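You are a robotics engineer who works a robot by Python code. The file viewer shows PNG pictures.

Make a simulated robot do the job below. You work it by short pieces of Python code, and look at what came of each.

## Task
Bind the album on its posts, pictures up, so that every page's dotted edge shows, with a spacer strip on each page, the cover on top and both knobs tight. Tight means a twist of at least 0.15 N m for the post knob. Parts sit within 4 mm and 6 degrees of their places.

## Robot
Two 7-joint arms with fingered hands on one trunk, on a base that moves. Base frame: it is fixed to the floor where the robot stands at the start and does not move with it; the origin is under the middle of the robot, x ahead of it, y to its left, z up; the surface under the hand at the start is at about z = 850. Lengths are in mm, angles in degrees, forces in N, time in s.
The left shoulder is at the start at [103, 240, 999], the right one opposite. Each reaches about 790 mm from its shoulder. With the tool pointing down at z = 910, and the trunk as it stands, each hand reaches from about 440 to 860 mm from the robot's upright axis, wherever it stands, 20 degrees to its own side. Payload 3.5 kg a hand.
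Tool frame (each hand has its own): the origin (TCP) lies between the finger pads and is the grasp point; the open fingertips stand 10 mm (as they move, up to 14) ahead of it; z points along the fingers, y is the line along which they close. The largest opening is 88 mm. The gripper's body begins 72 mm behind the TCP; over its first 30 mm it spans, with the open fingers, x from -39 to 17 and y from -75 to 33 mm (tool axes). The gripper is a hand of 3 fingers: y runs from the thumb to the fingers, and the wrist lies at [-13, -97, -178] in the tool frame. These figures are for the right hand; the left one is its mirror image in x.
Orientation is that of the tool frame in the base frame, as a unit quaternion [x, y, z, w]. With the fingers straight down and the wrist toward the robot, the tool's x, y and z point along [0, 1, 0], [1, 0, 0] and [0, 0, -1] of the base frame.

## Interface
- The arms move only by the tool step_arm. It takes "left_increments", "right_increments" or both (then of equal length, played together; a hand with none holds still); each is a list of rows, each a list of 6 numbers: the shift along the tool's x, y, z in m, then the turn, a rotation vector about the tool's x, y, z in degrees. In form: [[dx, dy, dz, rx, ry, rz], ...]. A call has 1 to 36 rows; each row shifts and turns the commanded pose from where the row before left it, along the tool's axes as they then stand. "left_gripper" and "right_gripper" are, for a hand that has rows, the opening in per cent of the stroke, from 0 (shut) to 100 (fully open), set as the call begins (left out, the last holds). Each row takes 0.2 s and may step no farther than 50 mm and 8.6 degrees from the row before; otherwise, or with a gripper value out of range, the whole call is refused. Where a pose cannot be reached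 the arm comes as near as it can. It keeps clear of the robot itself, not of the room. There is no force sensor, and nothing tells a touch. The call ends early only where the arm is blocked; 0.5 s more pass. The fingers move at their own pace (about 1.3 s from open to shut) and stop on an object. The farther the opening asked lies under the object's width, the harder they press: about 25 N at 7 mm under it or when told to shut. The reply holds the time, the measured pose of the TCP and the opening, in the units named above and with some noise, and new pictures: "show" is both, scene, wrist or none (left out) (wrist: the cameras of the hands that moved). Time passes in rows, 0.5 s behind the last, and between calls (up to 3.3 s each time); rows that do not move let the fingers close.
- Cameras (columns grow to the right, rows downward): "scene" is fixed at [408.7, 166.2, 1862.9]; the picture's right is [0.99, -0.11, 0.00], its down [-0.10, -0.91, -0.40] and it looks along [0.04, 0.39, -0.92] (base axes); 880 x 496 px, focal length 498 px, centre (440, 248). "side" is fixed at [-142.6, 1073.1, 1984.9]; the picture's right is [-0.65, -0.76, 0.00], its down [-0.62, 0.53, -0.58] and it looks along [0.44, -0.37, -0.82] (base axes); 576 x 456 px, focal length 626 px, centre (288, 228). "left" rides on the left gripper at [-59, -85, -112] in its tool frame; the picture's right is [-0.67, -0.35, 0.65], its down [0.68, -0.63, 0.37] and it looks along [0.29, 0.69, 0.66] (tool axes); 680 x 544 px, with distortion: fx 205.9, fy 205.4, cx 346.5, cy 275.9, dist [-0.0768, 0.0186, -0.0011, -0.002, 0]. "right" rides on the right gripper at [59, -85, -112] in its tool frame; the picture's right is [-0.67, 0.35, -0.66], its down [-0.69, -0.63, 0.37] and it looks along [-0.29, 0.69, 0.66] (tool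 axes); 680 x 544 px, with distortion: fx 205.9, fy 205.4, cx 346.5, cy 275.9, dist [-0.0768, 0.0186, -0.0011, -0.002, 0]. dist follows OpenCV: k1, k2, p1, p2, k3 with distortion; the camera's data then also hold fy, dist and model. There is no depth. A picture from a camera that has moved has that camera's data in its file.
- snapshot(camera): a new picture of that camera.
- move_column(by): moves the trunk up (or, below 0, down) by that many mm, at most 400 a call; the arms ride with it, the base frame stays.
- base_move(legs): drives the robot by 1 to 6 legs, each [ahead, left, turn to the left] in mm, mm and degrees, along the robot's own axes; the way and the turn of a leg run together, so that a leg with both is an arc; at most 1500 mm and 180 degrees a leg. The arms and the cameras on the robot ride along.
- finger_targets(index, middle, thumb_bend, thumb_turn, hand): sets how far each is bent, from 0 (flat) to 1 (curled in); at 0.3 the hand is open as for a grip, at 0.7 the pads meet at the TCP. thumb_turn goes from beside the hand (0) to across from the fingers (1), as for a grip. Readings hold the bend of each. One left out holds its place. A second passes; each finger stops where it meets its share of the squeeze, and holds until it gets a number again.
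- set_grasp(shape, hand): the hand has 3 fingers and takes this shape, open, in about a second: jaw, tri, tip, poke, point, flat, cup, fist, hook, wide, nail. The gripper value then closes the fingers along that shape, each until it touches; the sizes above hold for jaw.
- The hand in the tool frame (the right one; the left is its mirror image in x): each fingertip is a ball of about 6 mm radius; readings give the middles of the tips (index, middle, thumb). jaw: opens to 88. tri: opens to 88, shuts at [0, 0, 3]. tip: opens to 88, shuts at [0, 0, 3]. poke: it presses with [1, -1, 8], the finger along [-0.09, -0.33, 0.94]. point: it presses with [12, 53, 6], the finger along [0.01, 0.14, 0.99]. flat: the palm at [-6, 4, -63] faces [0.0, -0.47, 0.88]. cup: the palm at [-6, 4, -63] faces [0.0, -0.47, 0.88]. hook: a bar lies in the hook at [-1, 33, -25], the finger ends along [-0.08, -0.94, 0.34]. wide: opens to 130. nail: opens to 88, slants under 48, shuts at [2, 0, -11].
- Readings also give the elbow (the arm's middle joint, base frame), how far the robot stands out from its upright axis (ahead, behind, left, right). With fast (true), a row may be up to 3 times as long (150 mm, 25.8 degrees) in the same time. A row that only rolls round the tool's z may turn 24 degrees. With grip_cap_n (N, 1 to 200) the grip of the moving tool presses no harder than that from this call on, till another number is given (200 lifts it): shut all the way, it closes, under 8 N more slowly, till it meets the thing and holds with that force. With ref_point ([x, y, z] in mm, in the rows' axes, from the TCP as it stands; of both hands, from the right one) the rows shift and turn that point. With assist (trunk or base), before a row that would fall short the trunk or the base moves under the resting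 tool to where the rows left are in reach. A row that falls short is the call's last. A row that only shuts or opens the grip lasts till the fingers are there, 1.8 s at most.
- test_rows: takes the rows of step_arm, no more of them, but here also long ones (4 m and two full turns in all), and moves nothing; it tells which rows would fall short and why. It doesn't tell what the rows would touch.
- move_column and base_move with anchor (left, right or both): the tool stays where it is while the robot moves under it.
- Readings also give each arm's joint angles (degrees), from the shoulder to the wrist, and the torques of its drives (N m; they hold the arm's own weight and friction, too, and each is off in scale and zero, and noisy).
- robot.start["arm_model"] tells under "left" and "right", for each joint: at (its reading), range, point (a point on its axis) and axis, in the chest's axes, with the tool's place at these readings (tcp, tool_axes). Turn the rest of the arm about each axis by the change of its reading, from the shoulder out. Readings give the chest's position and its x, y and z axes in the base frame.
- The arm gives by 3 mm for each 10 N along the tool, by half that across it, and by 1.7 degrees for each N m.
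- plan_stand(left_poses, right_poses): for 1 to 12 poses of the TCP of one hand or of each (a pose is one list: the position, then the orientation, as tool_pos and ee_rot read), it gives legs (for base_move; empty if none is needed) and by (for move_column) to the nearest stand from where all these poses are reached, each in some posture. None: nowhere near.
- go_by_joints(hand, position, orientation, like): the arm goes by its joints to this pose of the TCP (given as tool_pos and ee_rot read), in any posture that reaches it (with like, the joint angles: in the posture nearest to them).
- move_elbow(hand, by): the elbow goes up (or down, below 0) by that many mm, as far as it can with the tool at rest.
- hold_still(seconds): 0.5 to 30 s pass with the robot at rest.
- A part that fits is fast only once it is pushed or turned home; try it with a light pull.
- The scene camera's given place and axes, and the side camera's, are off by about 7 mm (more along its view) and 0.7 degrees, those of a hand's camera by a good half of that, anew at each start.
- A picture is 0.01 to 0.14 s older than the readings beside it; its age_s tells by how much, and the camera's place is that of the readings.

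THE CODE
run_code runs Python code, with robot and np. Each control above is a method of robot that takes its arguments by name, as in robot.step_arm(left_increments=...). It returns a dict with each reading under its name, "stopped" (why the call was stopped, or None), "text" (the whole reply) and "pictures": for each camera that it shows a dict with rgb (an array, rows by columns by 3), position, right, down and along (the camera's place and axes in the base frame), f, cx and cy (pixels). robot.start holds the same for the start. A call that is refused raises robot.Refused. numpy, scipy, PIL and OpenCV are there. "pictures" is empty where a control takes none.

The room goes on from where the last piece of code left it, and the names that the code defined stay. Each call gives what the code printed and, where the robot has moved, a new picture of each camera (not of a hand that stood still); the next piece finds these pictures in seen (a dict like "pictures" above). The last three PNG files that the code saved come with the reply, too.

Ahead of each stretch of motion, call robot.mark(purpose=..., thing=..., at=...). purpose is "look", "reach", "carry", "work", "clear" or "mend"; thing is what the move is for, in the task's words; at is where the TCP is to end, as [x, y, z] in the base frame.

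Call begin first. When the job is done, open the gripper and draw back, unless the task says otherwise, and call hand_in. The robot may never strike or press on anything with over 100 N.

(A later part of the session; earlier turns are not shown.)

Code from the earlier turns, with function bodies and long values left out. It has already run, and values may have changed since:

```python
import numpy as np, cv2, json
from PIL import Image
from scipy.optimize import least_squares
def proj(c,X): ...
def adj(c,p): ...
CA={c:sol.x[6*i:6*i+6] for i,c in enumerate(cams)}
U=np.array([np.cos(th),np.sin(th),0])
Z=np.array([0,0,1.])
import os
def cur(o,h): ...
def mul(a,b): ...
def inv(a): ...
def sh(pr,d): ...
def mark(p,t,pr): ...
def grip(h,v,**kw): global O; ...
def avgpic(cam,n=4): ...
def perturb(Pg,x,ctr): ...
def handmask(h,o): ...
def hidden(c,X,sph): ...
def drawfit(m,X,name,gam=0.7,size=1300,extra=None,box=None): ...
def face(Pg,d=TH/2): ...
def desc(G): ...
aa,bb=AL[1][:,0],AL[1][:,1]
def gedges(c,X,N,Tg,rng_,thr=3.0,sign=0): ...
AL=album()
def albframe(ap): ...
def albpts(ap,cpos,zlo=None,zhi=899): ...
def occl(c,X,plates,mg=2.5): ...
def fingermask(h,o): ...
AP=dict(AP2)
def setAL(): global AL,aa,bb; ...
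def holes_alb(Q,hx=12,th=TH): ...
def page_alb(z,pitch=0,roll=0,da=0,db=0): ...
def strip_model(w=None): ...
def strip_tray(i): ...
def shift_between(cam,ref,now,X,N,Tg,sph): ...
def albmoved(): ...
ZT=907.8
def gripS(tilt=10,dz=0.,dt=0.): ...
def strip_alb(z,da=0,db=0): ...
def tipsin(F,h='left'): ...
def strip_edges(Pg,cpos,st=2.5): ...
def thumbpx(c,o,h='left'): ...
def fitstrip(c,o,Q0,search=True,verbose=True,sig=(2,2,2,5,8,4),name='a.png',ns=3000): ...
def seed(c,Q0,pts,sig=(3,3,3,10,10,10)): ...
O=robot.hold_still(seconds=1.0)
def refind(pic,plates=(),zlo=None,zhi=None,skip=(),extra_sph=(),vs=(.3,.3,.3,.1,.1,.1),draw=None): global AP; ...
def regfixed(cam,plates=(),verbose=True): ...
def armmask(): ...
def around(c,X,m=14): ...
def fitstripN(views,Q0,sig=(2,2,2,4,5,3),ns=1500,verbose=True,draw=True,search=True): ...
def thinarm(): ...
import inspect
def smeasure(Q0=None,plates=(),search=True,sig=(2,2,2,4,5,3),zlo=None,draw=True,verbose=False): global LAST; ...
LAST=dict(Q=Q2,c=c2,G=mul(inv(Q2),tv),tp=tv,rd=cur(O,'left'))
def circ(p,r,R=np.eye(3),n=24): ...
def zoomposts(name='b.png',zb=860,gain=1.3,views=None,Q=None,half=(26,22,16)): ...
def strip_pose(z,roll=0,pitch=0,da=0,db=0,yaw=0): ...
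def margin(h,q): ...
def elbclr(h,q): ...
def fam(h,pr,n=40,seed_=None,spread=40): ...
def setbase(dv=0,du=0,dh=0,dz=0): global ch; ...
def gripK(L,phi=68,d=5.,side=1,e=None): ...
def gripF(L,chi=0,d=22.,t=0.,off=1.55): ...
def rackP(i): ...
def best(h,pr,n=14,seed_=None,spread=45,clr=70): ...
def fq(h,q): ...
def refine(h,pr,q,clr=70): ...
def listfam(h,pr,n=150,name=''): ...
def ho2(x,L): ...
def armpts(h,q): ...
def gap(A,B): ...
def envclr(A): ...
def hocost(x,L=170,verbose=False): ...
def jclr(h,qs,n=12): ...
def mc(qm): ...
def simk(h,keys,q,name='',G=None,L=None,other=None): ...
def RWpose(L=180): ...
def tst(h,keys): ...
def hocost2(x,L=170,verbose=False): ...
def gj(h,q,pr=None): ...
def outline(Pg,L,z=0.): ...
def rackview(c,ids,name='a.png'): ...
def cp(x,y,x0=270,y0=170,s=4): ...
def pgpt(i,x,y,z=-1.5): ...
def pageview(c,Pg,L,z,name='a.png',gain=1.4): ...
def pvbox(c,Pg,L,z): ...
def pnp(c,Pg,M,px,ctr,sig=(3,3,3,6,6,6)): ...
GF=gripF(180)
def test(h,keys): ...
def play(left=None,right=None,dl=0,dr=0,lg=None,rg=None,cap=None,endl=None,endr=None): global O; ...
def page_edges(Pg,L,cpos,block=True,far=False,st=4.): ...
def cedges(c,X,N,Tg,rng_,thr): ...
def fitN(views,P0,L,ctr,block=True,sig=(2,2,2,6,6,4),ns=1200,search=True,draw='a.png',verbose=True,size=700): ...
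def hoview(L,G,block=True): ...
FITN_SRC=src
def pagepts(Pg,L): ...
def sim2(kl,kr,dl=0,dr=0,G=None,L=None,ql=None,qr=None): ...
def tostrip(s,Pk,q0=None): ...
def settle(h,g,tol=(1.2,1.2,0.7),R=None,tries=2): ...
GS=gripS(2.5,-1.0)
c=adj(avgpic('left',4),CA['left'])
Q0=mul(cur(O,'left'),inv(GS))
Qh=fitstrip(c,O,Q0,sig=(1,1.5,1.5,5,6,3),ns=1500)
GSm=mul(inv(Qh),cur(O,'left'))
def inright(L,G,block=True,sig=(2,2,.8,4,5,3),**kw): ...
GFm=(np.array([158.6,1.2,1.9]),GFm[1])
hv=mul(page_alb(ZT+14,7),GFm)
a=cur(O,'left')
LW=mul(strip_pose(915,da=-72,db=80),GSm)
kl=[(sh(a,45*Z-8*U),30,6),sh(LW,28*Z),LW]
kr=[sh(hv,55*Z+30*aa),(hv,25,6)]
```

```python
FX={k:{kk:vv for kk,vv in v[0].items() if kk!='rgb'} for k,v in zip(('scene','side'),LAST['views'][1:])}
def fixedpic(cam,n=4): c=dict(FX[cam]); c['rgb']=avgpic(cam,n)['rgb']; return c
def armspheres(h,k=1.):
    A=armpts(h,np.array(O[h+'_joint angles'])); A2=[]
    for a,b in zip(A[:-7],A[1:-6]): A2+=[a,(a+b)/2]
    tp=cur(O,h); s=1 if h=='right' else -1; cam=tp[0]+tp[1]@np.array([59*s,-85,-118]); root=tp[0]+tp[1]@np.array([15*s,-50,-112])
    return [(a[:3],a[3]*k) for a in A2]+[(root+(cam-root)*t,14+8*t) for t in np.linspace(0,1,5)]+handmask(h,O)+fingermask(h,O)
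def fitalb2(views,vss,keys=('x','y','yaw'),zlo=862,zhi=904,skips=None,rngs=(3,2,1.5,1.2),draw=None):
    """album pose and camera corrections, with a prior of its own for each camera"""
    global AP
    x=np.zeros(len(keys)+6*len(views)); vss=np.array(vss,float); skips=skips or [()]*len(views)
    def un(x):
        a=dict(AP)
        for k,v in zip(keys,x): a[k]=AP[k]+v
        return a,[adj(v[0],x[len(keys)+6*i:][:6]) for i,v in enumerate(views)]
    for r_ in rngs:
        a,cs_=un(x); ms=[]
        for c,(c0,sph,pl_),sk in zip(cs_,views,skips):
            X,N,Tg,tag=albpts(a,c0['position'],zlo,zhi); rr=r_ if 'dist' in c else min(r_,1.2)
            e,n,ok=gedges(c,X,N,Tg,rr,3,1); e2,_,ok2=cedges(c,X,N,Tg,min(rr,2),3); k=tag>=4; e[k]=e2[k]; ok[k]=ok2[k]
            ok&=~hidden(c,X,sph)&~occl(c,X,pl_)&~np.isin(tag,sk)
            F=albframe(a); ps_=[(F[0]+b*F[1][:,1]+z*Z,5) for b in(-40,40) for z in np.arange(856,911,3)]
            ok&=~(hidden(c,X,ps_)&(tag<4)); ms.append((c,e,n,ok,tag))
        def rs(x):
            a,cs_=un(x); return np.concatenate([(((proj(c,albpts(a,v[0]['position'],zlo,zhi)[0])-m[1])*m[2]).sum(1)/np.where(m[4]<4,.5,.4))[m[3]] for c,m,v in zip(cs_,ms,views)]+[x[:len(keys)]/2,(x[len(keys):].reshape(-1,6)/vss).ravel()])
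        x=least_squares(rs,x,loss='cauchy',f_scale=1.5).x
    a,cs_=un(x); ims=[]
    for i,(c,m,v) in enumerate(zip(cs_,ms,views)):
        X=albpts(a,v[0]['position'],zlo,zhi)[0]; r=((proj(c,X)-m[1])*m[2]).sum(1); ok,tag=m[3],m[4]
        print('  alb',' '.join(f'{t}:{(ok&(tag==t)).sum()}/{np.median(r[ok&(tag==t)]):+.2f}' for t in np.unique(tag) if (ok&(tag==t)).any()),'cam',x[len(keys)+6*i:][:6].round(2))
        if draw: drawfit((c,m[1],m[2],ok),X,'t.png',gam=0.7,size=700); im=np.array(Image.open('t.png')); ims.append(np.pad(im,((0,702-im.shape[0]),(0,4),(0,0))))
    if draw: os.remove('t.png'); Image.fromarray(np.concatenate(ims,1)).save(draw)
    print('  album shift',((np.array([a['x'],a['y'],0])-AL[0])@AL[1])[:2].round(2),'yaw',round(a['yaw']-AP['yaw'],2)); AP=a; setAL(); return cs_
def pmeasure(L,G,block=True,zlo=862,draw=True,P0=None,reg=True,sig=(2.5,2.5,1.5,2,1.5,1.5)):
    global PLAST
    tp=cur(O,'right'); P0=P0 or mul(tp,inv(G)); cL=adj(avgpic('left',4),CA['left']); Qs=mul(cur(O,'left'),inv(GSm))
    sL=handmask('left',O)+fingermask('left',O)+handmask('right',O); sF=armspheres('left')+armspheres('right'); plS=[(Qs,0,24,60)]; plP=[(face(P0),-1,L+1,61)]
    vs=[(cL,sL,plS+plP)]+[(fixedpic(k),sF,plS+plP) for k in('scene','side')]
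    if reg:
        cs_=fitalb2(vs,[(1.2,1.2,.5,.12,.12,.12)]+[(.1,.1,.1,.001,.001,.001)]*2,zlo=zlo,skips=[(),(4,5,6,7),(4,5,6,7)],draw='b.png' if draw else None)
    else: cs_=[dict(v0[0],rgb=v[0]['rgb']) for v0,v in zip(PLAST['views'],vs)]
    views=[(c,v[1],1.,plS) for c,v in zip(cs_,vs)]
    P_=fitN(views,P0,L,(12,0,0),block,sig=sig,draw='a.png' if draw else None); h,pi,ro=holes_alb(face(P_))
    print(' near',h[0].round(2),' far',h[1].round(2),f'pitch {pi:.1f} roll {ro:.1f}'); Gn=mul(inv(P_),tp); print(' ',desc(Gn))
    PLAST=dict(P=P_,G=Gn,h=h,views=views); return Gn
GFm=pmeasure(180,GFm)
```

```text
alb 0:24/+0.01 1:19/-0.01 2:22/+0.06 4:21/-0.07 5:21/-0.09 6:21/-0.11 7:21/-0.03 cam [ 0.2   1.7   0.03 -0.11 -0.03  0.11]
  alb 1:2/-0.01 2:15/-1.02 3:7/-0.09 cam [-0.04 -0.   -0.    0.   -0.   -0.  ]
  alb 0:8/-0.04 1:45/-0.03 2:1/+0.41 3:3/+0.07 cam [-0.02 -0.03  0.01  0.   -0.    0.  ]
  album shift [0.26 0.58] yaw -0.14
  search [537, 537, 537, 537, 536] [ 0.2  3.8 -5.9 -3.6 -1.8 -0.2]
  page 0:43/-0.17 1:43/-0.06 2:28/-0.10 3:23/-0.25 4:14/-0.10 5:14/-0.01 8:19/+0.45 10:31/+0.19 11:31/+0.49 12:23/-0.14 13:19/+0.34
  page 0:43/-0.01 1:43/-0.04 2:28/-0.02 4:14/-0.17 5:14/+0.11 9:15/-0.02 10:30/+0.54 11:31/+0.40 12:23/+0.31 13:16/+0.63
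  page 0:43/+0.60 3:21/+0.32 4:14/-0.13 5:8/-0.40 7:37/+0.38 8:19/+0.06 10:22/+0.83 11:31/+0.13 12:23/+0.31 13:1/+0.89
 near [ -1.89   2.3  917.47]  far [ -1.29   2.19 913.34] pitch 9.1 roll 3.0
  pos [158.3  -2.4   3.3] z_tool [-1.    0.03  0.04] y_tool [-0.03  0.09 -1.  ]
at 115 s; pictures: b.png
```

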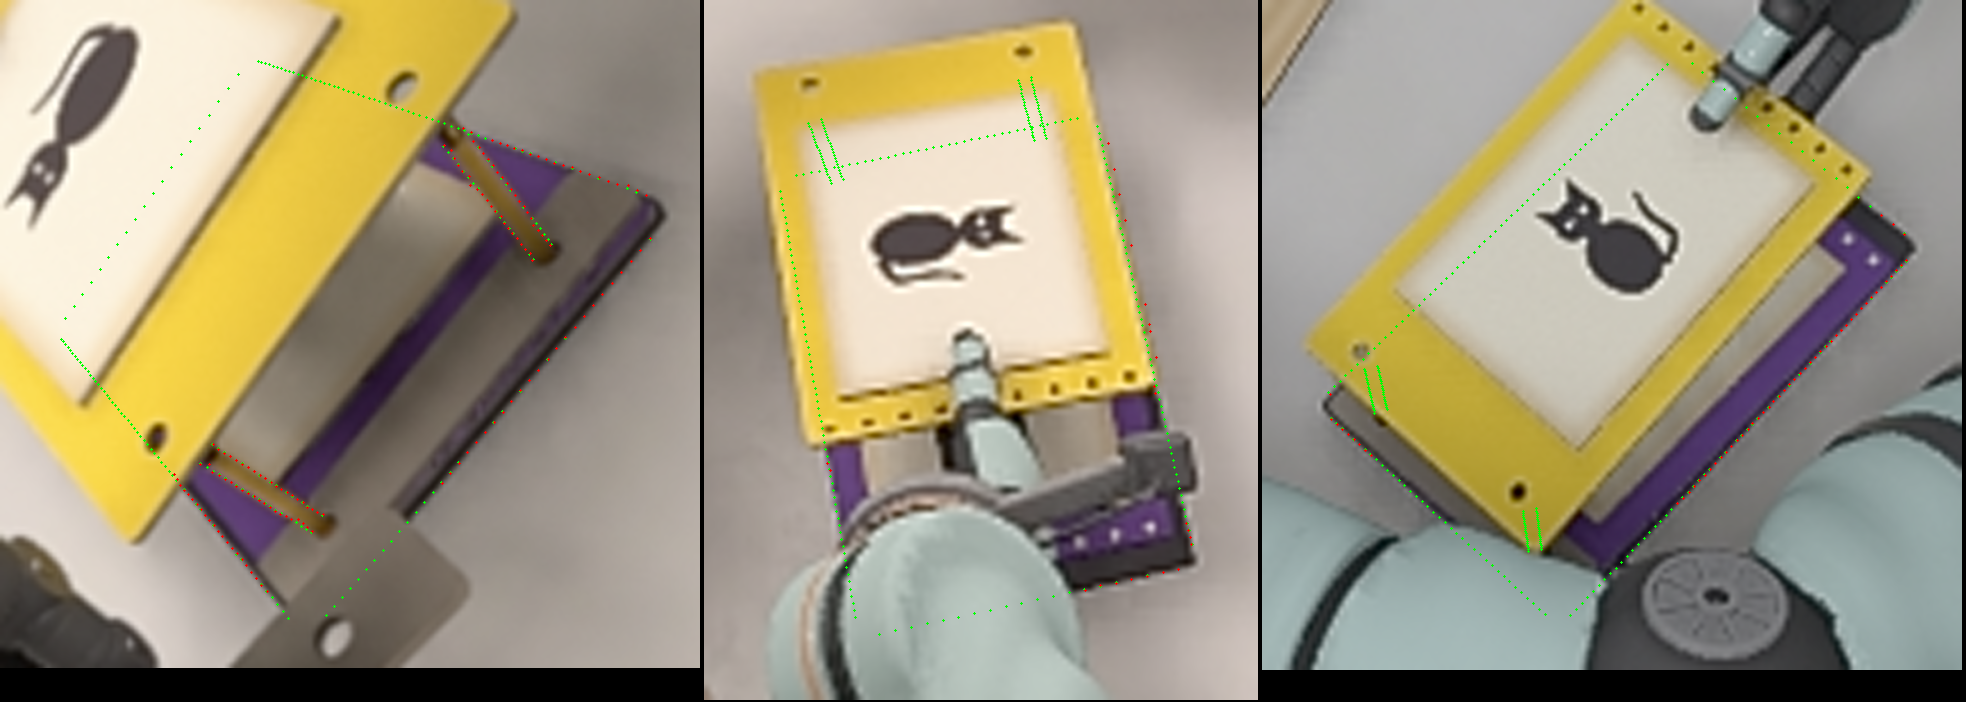

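View /workdir/runs/start0/a.png

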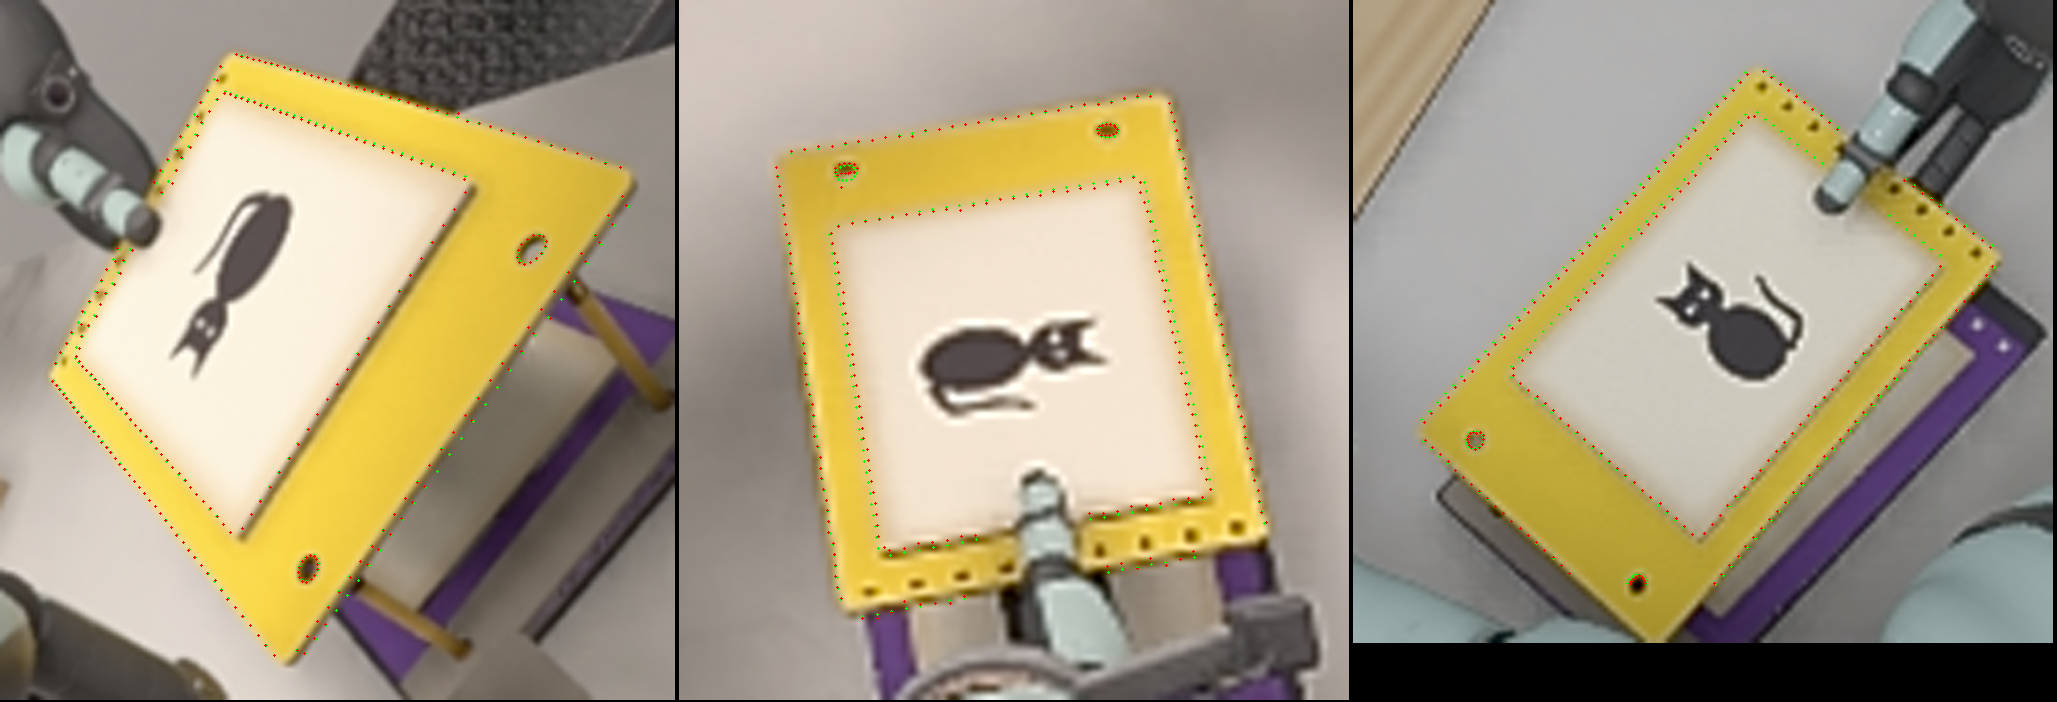

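```python
FITN_SRC=FITN_SRC.replace("t.png","t.bmp"); exec(FITN_SRC)
FA2=inspect.getsource(fitalb2).replace("t.png","t.bmp"); exec(FA2)
FS=inspect.getsource(fitstripN).replace("t.png","t.bmp"); exec(FS)
g=mul(page_alb(ZT+2.5,6.5),GFm); play(right=[(g,6,3)])
GFm=pmeasure(180,GFm,reg=False,sig=(1.5,1.5,1.5,1,1,1))
def pzoom(name='b.png',zb=861): zoomposts(name,zb,1.1,[v[:3] for v in PLAST['views']],face(PLAST['P']),half=(18,14,14))
pzoom()
```

```text
t=115.8 right rows 4/4 err [ 1.3 -1.  -0.4] [ 0.3 -0.3  0.2] open 0.0 q [124, 12, -78, 104, -127, 50, 29]
  search [542, 542, 542, 541, 541] [ 0.4 -1.3  0.6  2.9 -0.2 -0.3]
  page 0:43/-0.08 1:43/+0.01 2:28/-0.08 3:24/-0.14 4:14/-0.21 5:14/+0.03 8:21/+0.48 10:31/+0.15 11:31/+0.57 12:23/-0.18 13:16/+0.50
  page 1:43/-0.05 2:28/+0.02 4:14/-0.16 5:14/+0.07 6:43/-0.02 9:18/+0.72 10:31/+0.47 11:31/+0.49 12:23/+0.34 13:15/+0.61
  page 0:43/+0.56 3:21/+0.31 4:14/-0.11 5:4/-0.46 7:36/+0.24 8:18/+0.22 10:27/+0.63 11:31/+0.34 12:23/+0.42 13:2/+0.97
 near [  1.17  -0.24 908.9 ]  far [  0.89  -0.36 913.15] pitch 6.5 roll -3.0
  pos [157.7  -0.    2.1] z_tool [-1.    0.03  0.04] y_tool [-0.04  0.03 -1.  ]
at 116 s; pictures: scene, right, side, b.png
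```

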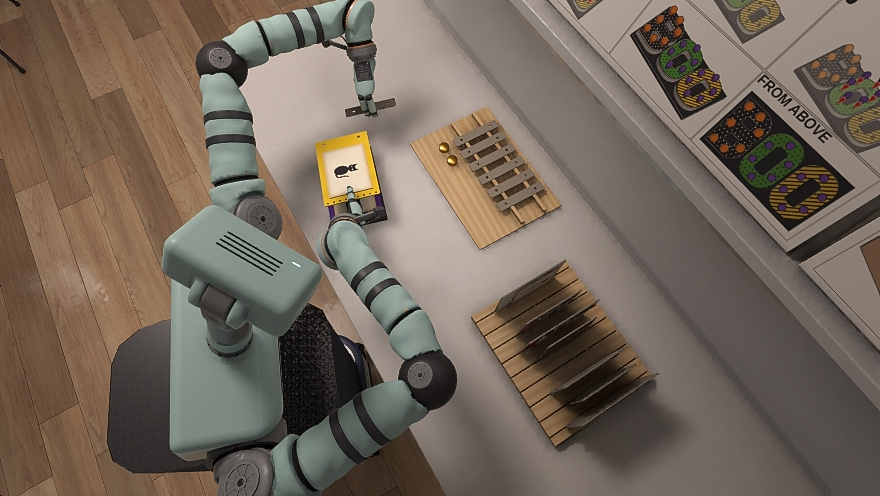

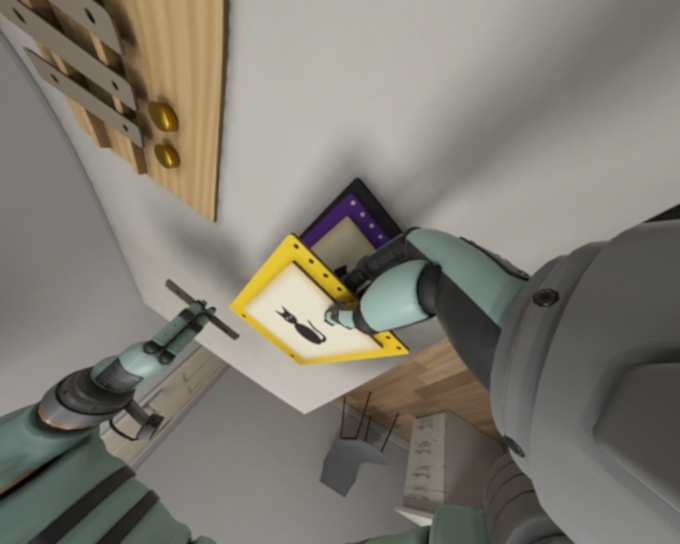

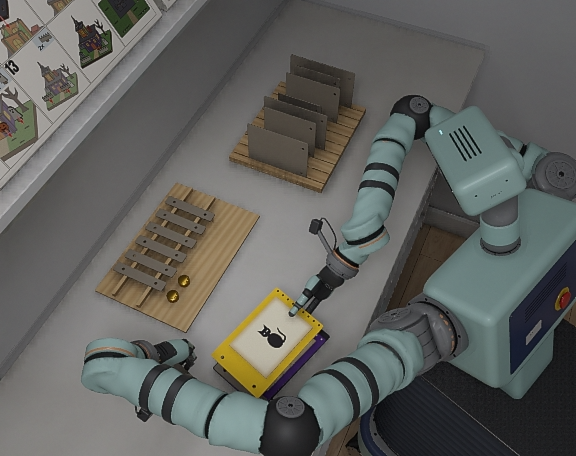

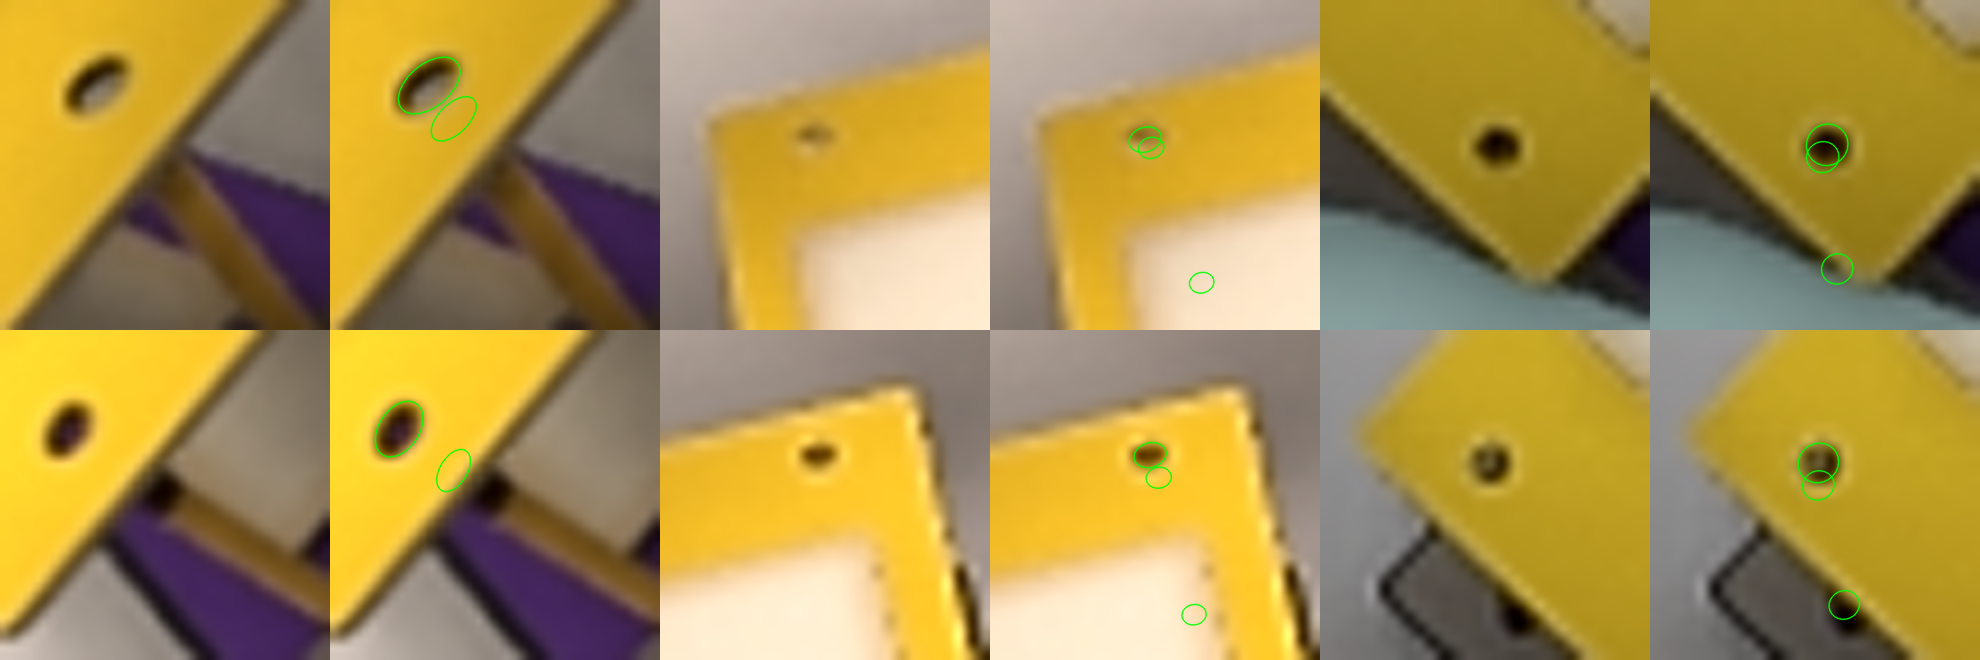

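```python
def rawmove(h,ds,**kw):
    """plain shifts (base frame), one a row"""
    global O
    R=cur(O,h)[1]; a=cur(O,h); O=robot.step_arm(**{h+'_increments':[[float(x) for x in R.T@np.array(d)/1000]+[0.,0.,0.] for d in ds]},**kw); print(f't={O["t"]}',O['stopped'],'moved',((cur(O,h)[0]-a[0])@AL[1]).round(1))
rawmove('right',[-1.0*aa+0.3*bb,-1*Z,-2*Z,-3*Z,-3*Z])
GFm=pmeasure(180,GFm,reg=False,sig=(1.5,1.5,3,3,2,1)); pzoom()
```

```text
t=117.1 None moved [-0.2 -1.1 -9.8]
  search [550, 550, 550, 550, 550] [-1.  -0.1  3.1  1.3  1.1  0.4]
  page 0:43/-0.12 1:43/+0.02 2:28/-0.03 3:24/-0.20 4:14/-0.20 5:14/+0.11 8:14/+0.40 10:31/+0.11 11:31/+0.55 12:23/-0.13 13:17/+0.38
  page 1:43/-0.02 2:28/+0.01 4:14/-0.11 5:14/-0.25 6:43/-0.07 9:18/+0.76 10:31/+0.52 11:31/+0.56 12:23/+0.34 13:15/+0.63
  page 0:42/+0.59 3:20/+0.29 4:14/-0.12 7:35/+0.13 8:16/+0.21 10:29/+0.70 11:31/+0.36 12:23/+0.40
 near [  0.13  -1.07 900.62]  far [ -0.74  -1.3  906.69] pitch 5.7 roll -4.4
  pos [158.5  -1.    1.8] z_tool [-1.    0.03  0.03] y_tool [-0.03  0.01 -1.  ]
at 117 s; pictures: scene, right, side, b.png
```

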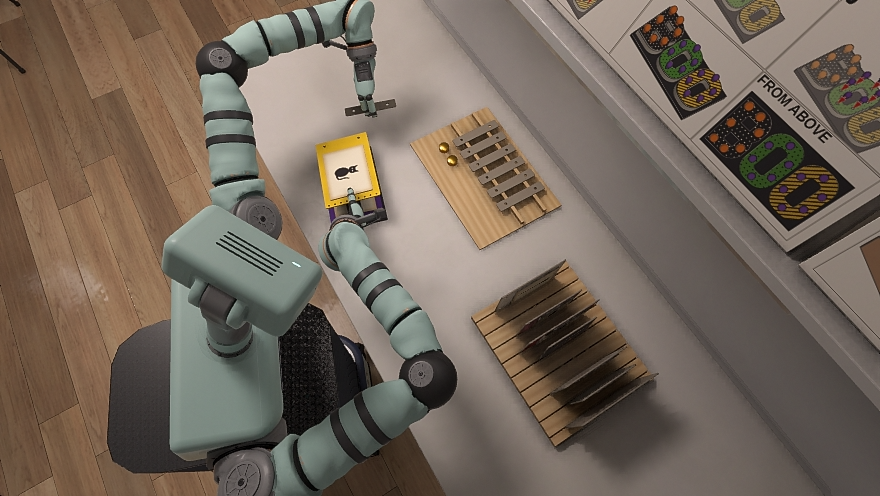

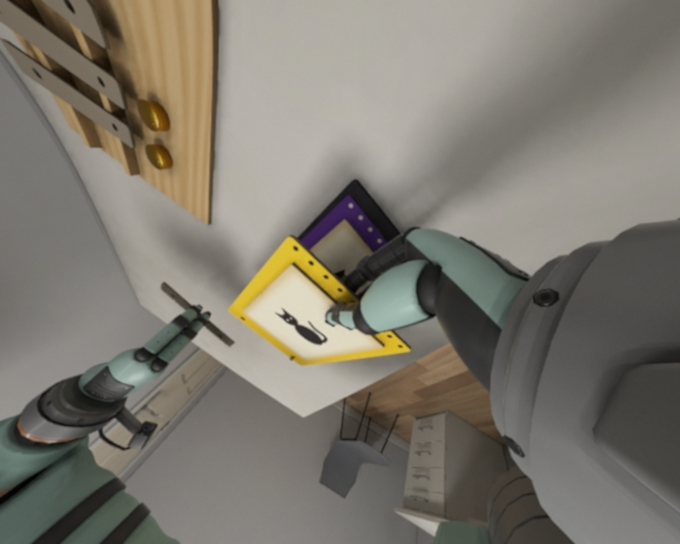

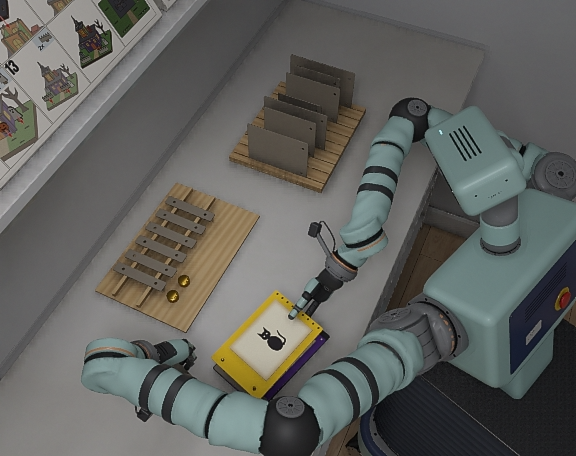

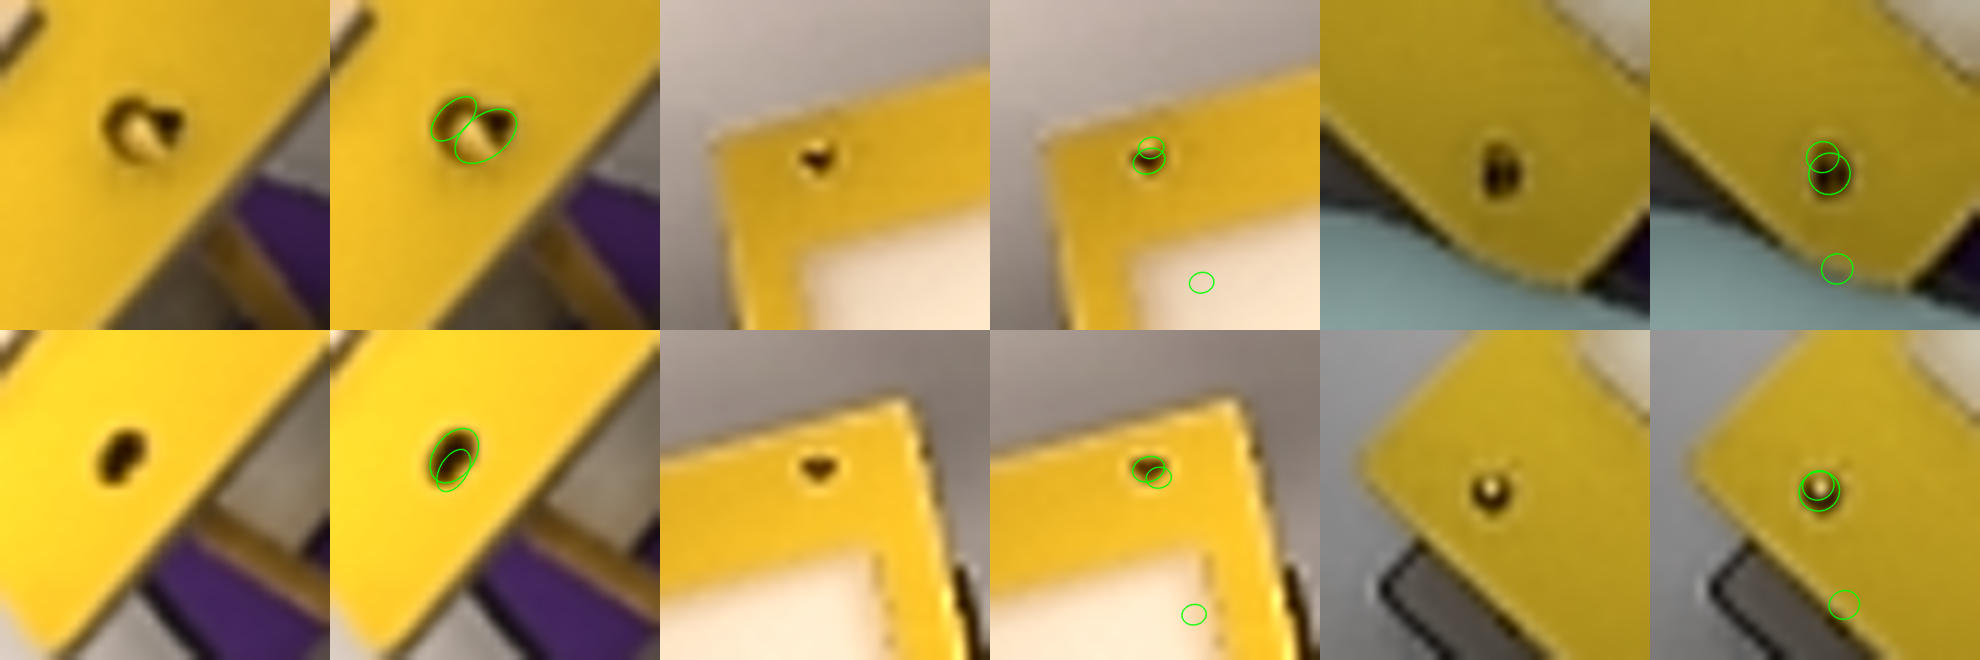

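```python
g1=mul(page_alb(903,6,-2.2,0,0.1),GFm); g2_=mul(page_alb(896,7,0,0,0.1),GFm)
play(right=[(g1,3,2),(g2_,4,2)])
GFm=pmeasure(180,GFm,reg=False,sig=(1.5,1.5,3,3,2,1)); pzoom()
```

```text
t=118.4 right rows 4/4 err [ 0.9 -0.7  1.2] [-0.1  0.2  0.1] open 0.0 q [122, 12, -78, 102, -124, 48, 28]
  search [541, 541, 541, 541, 541] [-0.1 -1.5 -0.8  9.9 -0.1  0.1]
  page 0:43/-0.15 1:43/+0.05 2:28/-0.01 3:23/-0.20 4:12/-0.19 5:13/-0.17 8:12/+0.36 10:31/+0.06 11:31/+0.54 12:23/-0.05 13:18/+0.34
  page 1:43/+0.03 2:28/+0.08 4:14/-0.17 5:14/-0.17 6:43/+0.01 9:18/+0.82 10:31/+0.43 11:30/+0.62 12:23/+0.34 13:16/+0.52
  page 0:42/+0.60 3:19/+0.33 4:14/+0.16 7:35/-0.15 8:16/+0.11 10:31/+0.54 11:31/+0.51 12:23/+0.36 13:1/+0.97
 near [  1.77   0.76 888.9 ]  far [ -0.14  -0.49 902.84] pitch 7.3 roll -10.0
  pos [158.3   0.5   2.3] z_tool [-1.    0.04  0.02] y_tool [-0.03 -0.17 -0.98]
at 118 s; pictures: scene, right, side, b.png
```

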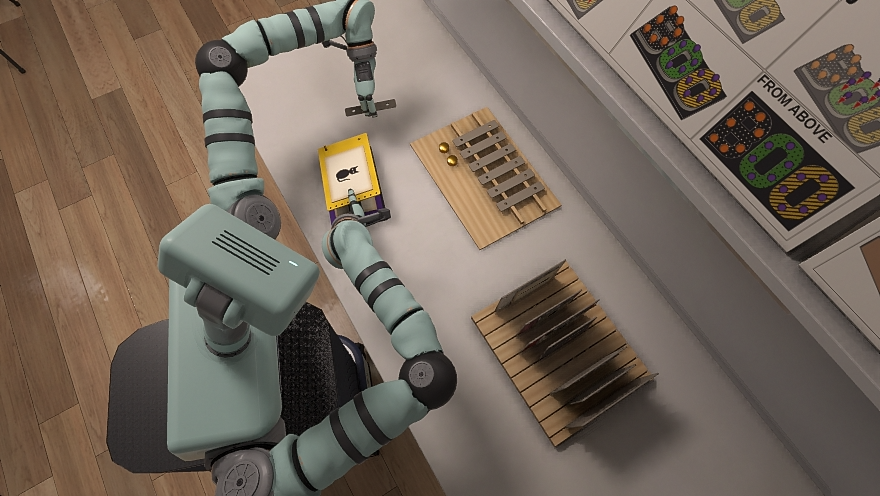

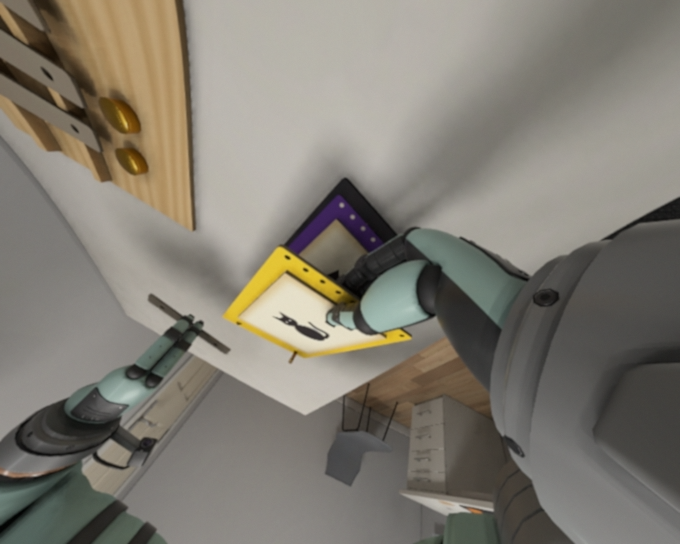

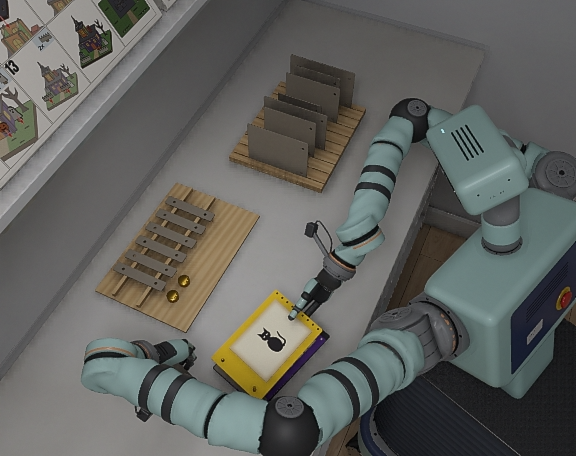

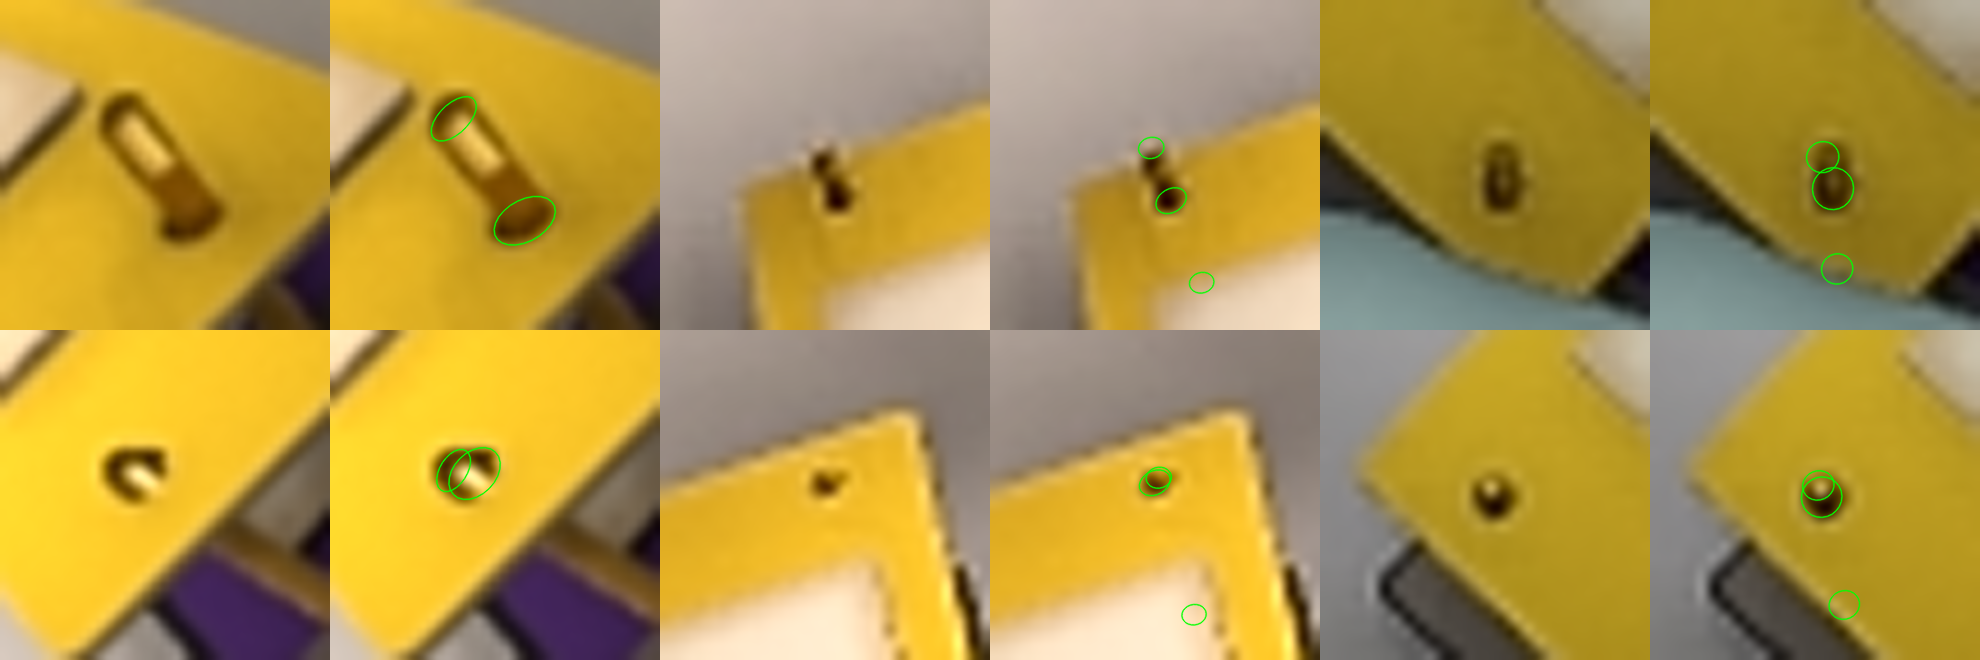

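```python
print(O['right_fingertips'],O['right_bend'],tipsin(PLAST['P'],'right'))
GFm2=pmeasure(180,GFm,reg=True,sig=(1,1,1,1,1,1))
```

```text
[[6.2, 4.8, 1.7], [-8.8, 7.5, 3.1], [-2.1, -5.8, 3.2]] [0.71, 0.68, 0.7, 1.0] [[156.6, 5.8, -3.5], [154.6, -9.4, -3.5], [155.2, -0.5, 8.4]]
  alb 0:25/-0.02 1:9/-0.25 2:12/+0.10 4:11/-0.13 5:13/-0.01 6:13/-0.12 7:13/-0.03 cam [ 0.52  1.24  0.03 -0.12 -0.06  0.12]
  alb 1:3/+0.16 2:37/+0.02 cam [ 0.02 -0.    0.    0.    0.    0.  ]
  alb 0:10/-0.01 1:43/+0.02 2:1/+0.11 3:2/+0.19 cam [ 0.02  0.01 -0.   -0.    0.   -0.  ]
  album shift [ 0.33 -0.25] yaw 0.22
  search [547, 545, 545, 543, 543] [-0.4 -0.1  0.1 -0.1  0.1 -0. ]
  page 0:43/-0.01 1:43/+0.05 2:28/+0.03 3:23/-0.07 4:13/-0.10 5:12/-0.19 8:11/+0.43 10:31/+0.15 11:31/+0.54 12:23/-0.05 13:17/+0.15
  page 1:43/+0.10 2:28/+0.05 4:14/-0.16 5:14/-0.20 6:43/-0.06 9:18/+0.79 10:31/+0.36 11:27/+0.70 12:23/+0.29 13:16/+0.49
  page 0:42/+0.54 3:19/+0.26 4:14/+0.10 7:34/-0.10 8:16/+0.18 10:31/+0.49 11:31/+0.57 12:23/+0.44 13:2/+0.94
 near [  1.22   0.88 888.64]  far [ -0.4   -0.34 902.49] pitch 7.4 roll -10.0
  pos [158.4   0.6   2.3] z_tool [-1.    0.04  0.02] y_tool [-0.03 -0.17 -0.98]
at 118 s; pictures: b.png
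```

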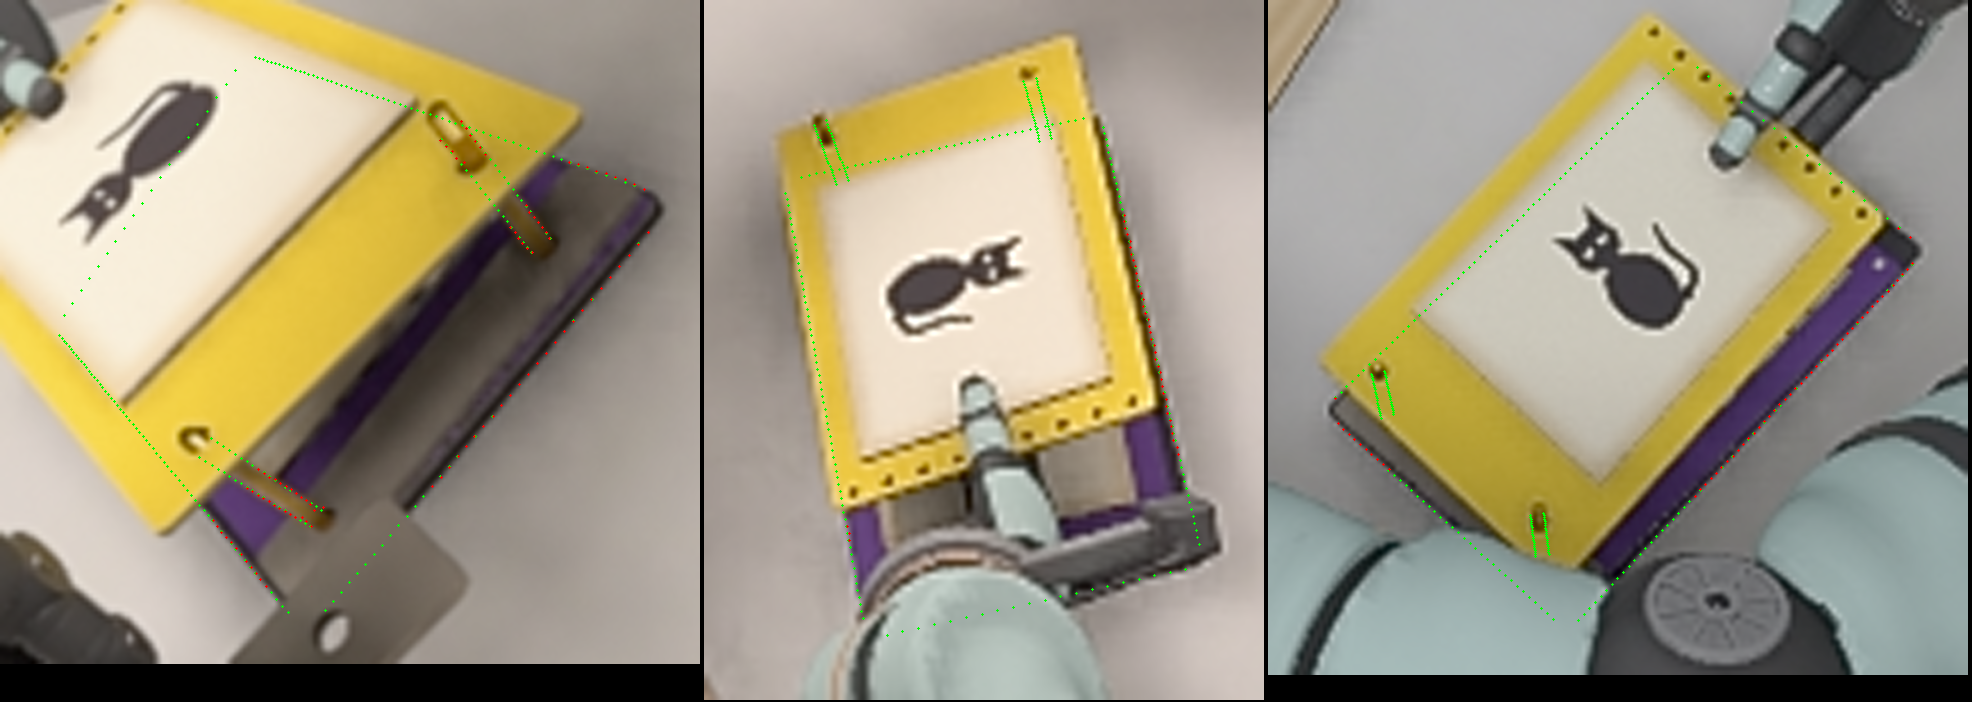

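```python
mark('mend','page (second longest)',cur(O,'right'))
def ft(h,**k):
    global O
    O=robot.finger_targets(hand=h,**k); print(f't={O["t"]}',O['stopped'],O[h+'_fingertips'],O[h+'_bend'])
ft('right',index=0.70,middle=0.70,thumb_bend=0.80)
GFm2=pmeasure(180,GFm2,reg=False,sig=(1.5,1.5,4,6,2,1)); pzoom(); print(tipsin(PLAST['P'],'right'))
```

```text
t=119.3 None [[5.8, 8.0, 2.9], [-7.4, 6.3, 3.9], [0.1, -5.1, 0.7]] [0.68, 0.68, 0.68, 1.0]
  search [325, 323, 323, 323, 317] [ -0.5   1.8  -3.2 -13.2   0.2  -0.7]
  page 0:21/-0.05 1:15/-0.08 2:13/-0.28 3:5/+0.56 4:11/-0.09 5:9/-0.35 8:17/+0.02 10:12/-0.31 11:20/-0.25 12:23/+0.27 13:12/+0.09
  page 0:35/-0.19 1:43/-0.20 4:5/+0.29 5:8/+0.09 9:19/-0.23 10:31/+0.17 11:31/+0.37 13:15/+0.12
  page 0:17/-0.11 3:20/+0.01 4:6/+0.22 7:32/-0.10 8:6/+0.55 10:12/-0.11 11:16/+0.37 13:14/+0.02
 near [ -1.57   3.54 895.04]  far [  0.81   3.34 889.93] pitch 7.0 roll 3.7
  pos [159.2  -1.1   5.9] z_tool [-1.    0.02  0.03] y_tool [-0.02  0.07 -1.  ]
[[156.2, 5.4, -1.5], [155.0, -7.9, -0.8], [158.6, -1.3, 11.0]]
at 119 s; pictures: scene, side, b.png
```

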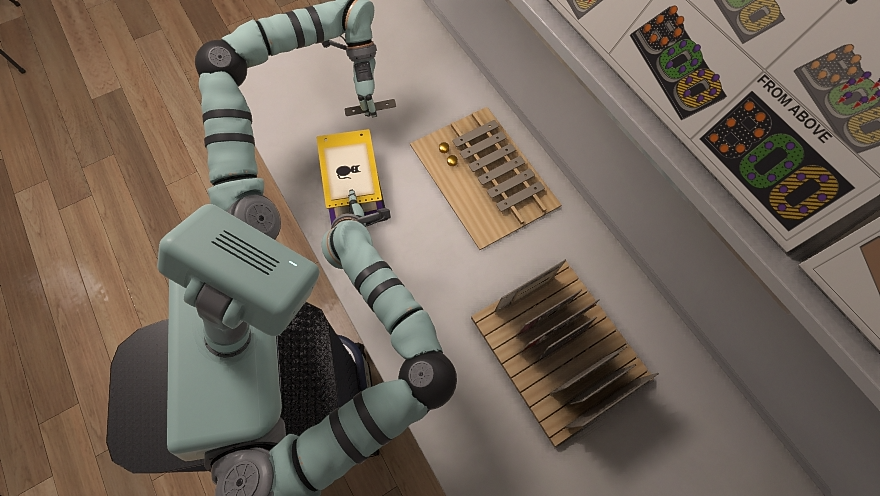

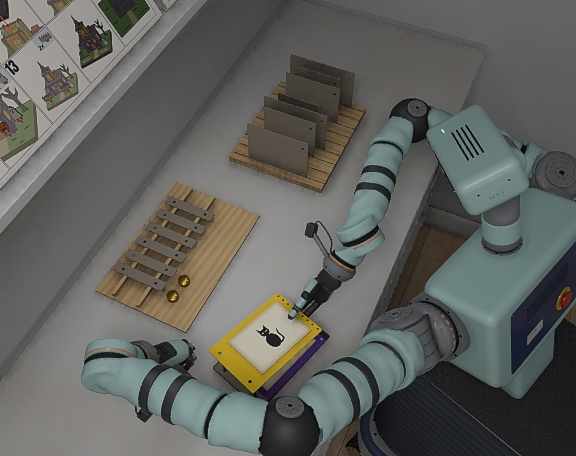

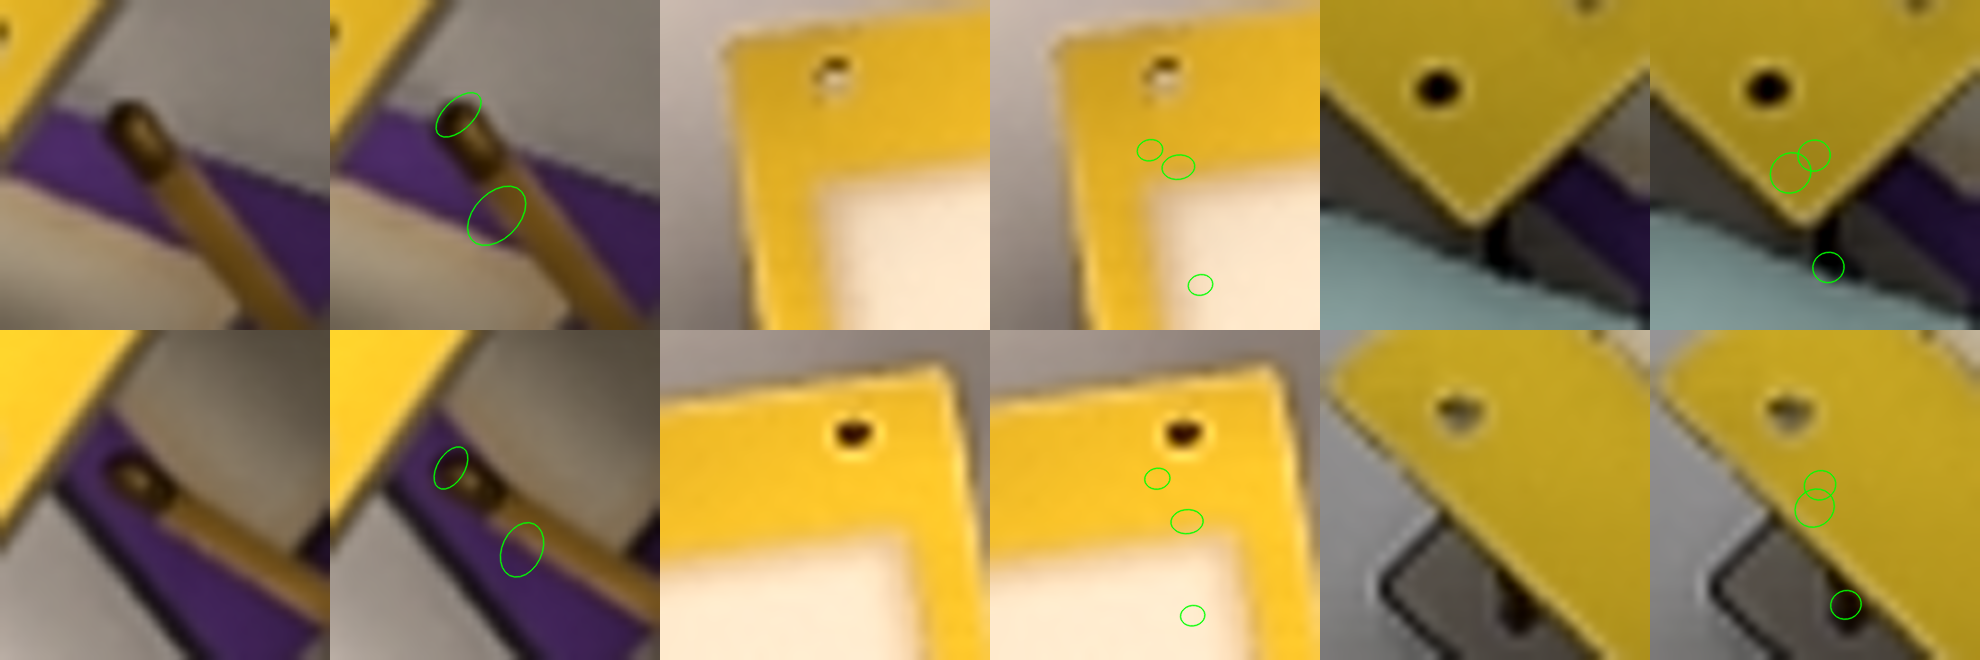

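```python
P0=mul(cur(O,'right'),inv(GFm)); P0=perturb(P0,np.array([0,0,0,-12,12,0.]),np.array([158,0,0.]))
GFm=pmeasure(180,GFm,reg=True,P0=P0,sig=(3,4,8,6,4,2)); print(tipsin(PLAST['P'],'right'))
```

```text
alb 0:25/-0.01 1:21/-0.06 2:27/+0.08 4:21/-0.07 5:21/-0.10 6:21/-0.12 7:21/+0.00 cam [ 0.77  0.61 -0.11 -0.18 -0.06  0.08]
  alb 1:5/+0.11 2:13/+0.32 cam [ 0.04 -0.01  0.    0.    0.    0.  ]
  alb 0:10/-0.00 1:43/+0.03 2:3/-0.14 3:2/+0.31 cam [ 0.03  0.02 -0.01 -0.    0.   -0.  ]
  album shift [ 0.13 -0.42] yaw 0.18
  search [528, 527, 527, 527, 526] [ 0.8  8.6 -3.5 -1.  -0.6 -3.2]
  page 0:43/+0.17 1:42/+0.11 2:28/+0.09 3:20/+0.17 4:13/+0.24 5:13/-0.15 8:20/+0.66 10:31/+0.42 11:31/+0.38 12:23/-0.13 13:16/-0.08
  page 0:43/-0.20 1:43/+0.17 2:28/+0.14 4:14/-0.21 5:14/+0.18 9:18/+0.51 10:31/+0.37 11:31/+0.65 12:23/+0.24 13:15/+0.65
  page 0:43/+0.61 3:18/+0.38 4:13/-0.03 5:14/-0.23 7:38/+0.52 8:22/+0.47 10:27/+0.69 11:31/+0.16 12:23/+0.31 13:2/+0.81
 near [ -2.29   7.02 923.79]  far [  1.16   6.81 919.18] pitch -3.5 roll 3.3
  pos [157.3  -0.8   3.8] z_tool [-0.99  0.01 -0.16] y_tool [ 0.16  0.07 -0.98]
[[155.7, 5.6, -4.1], [154.5, -7.7, -3.5], [155.8, -1.0, 8.8]]
at 119 s; pictures: b.png, a.png
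```

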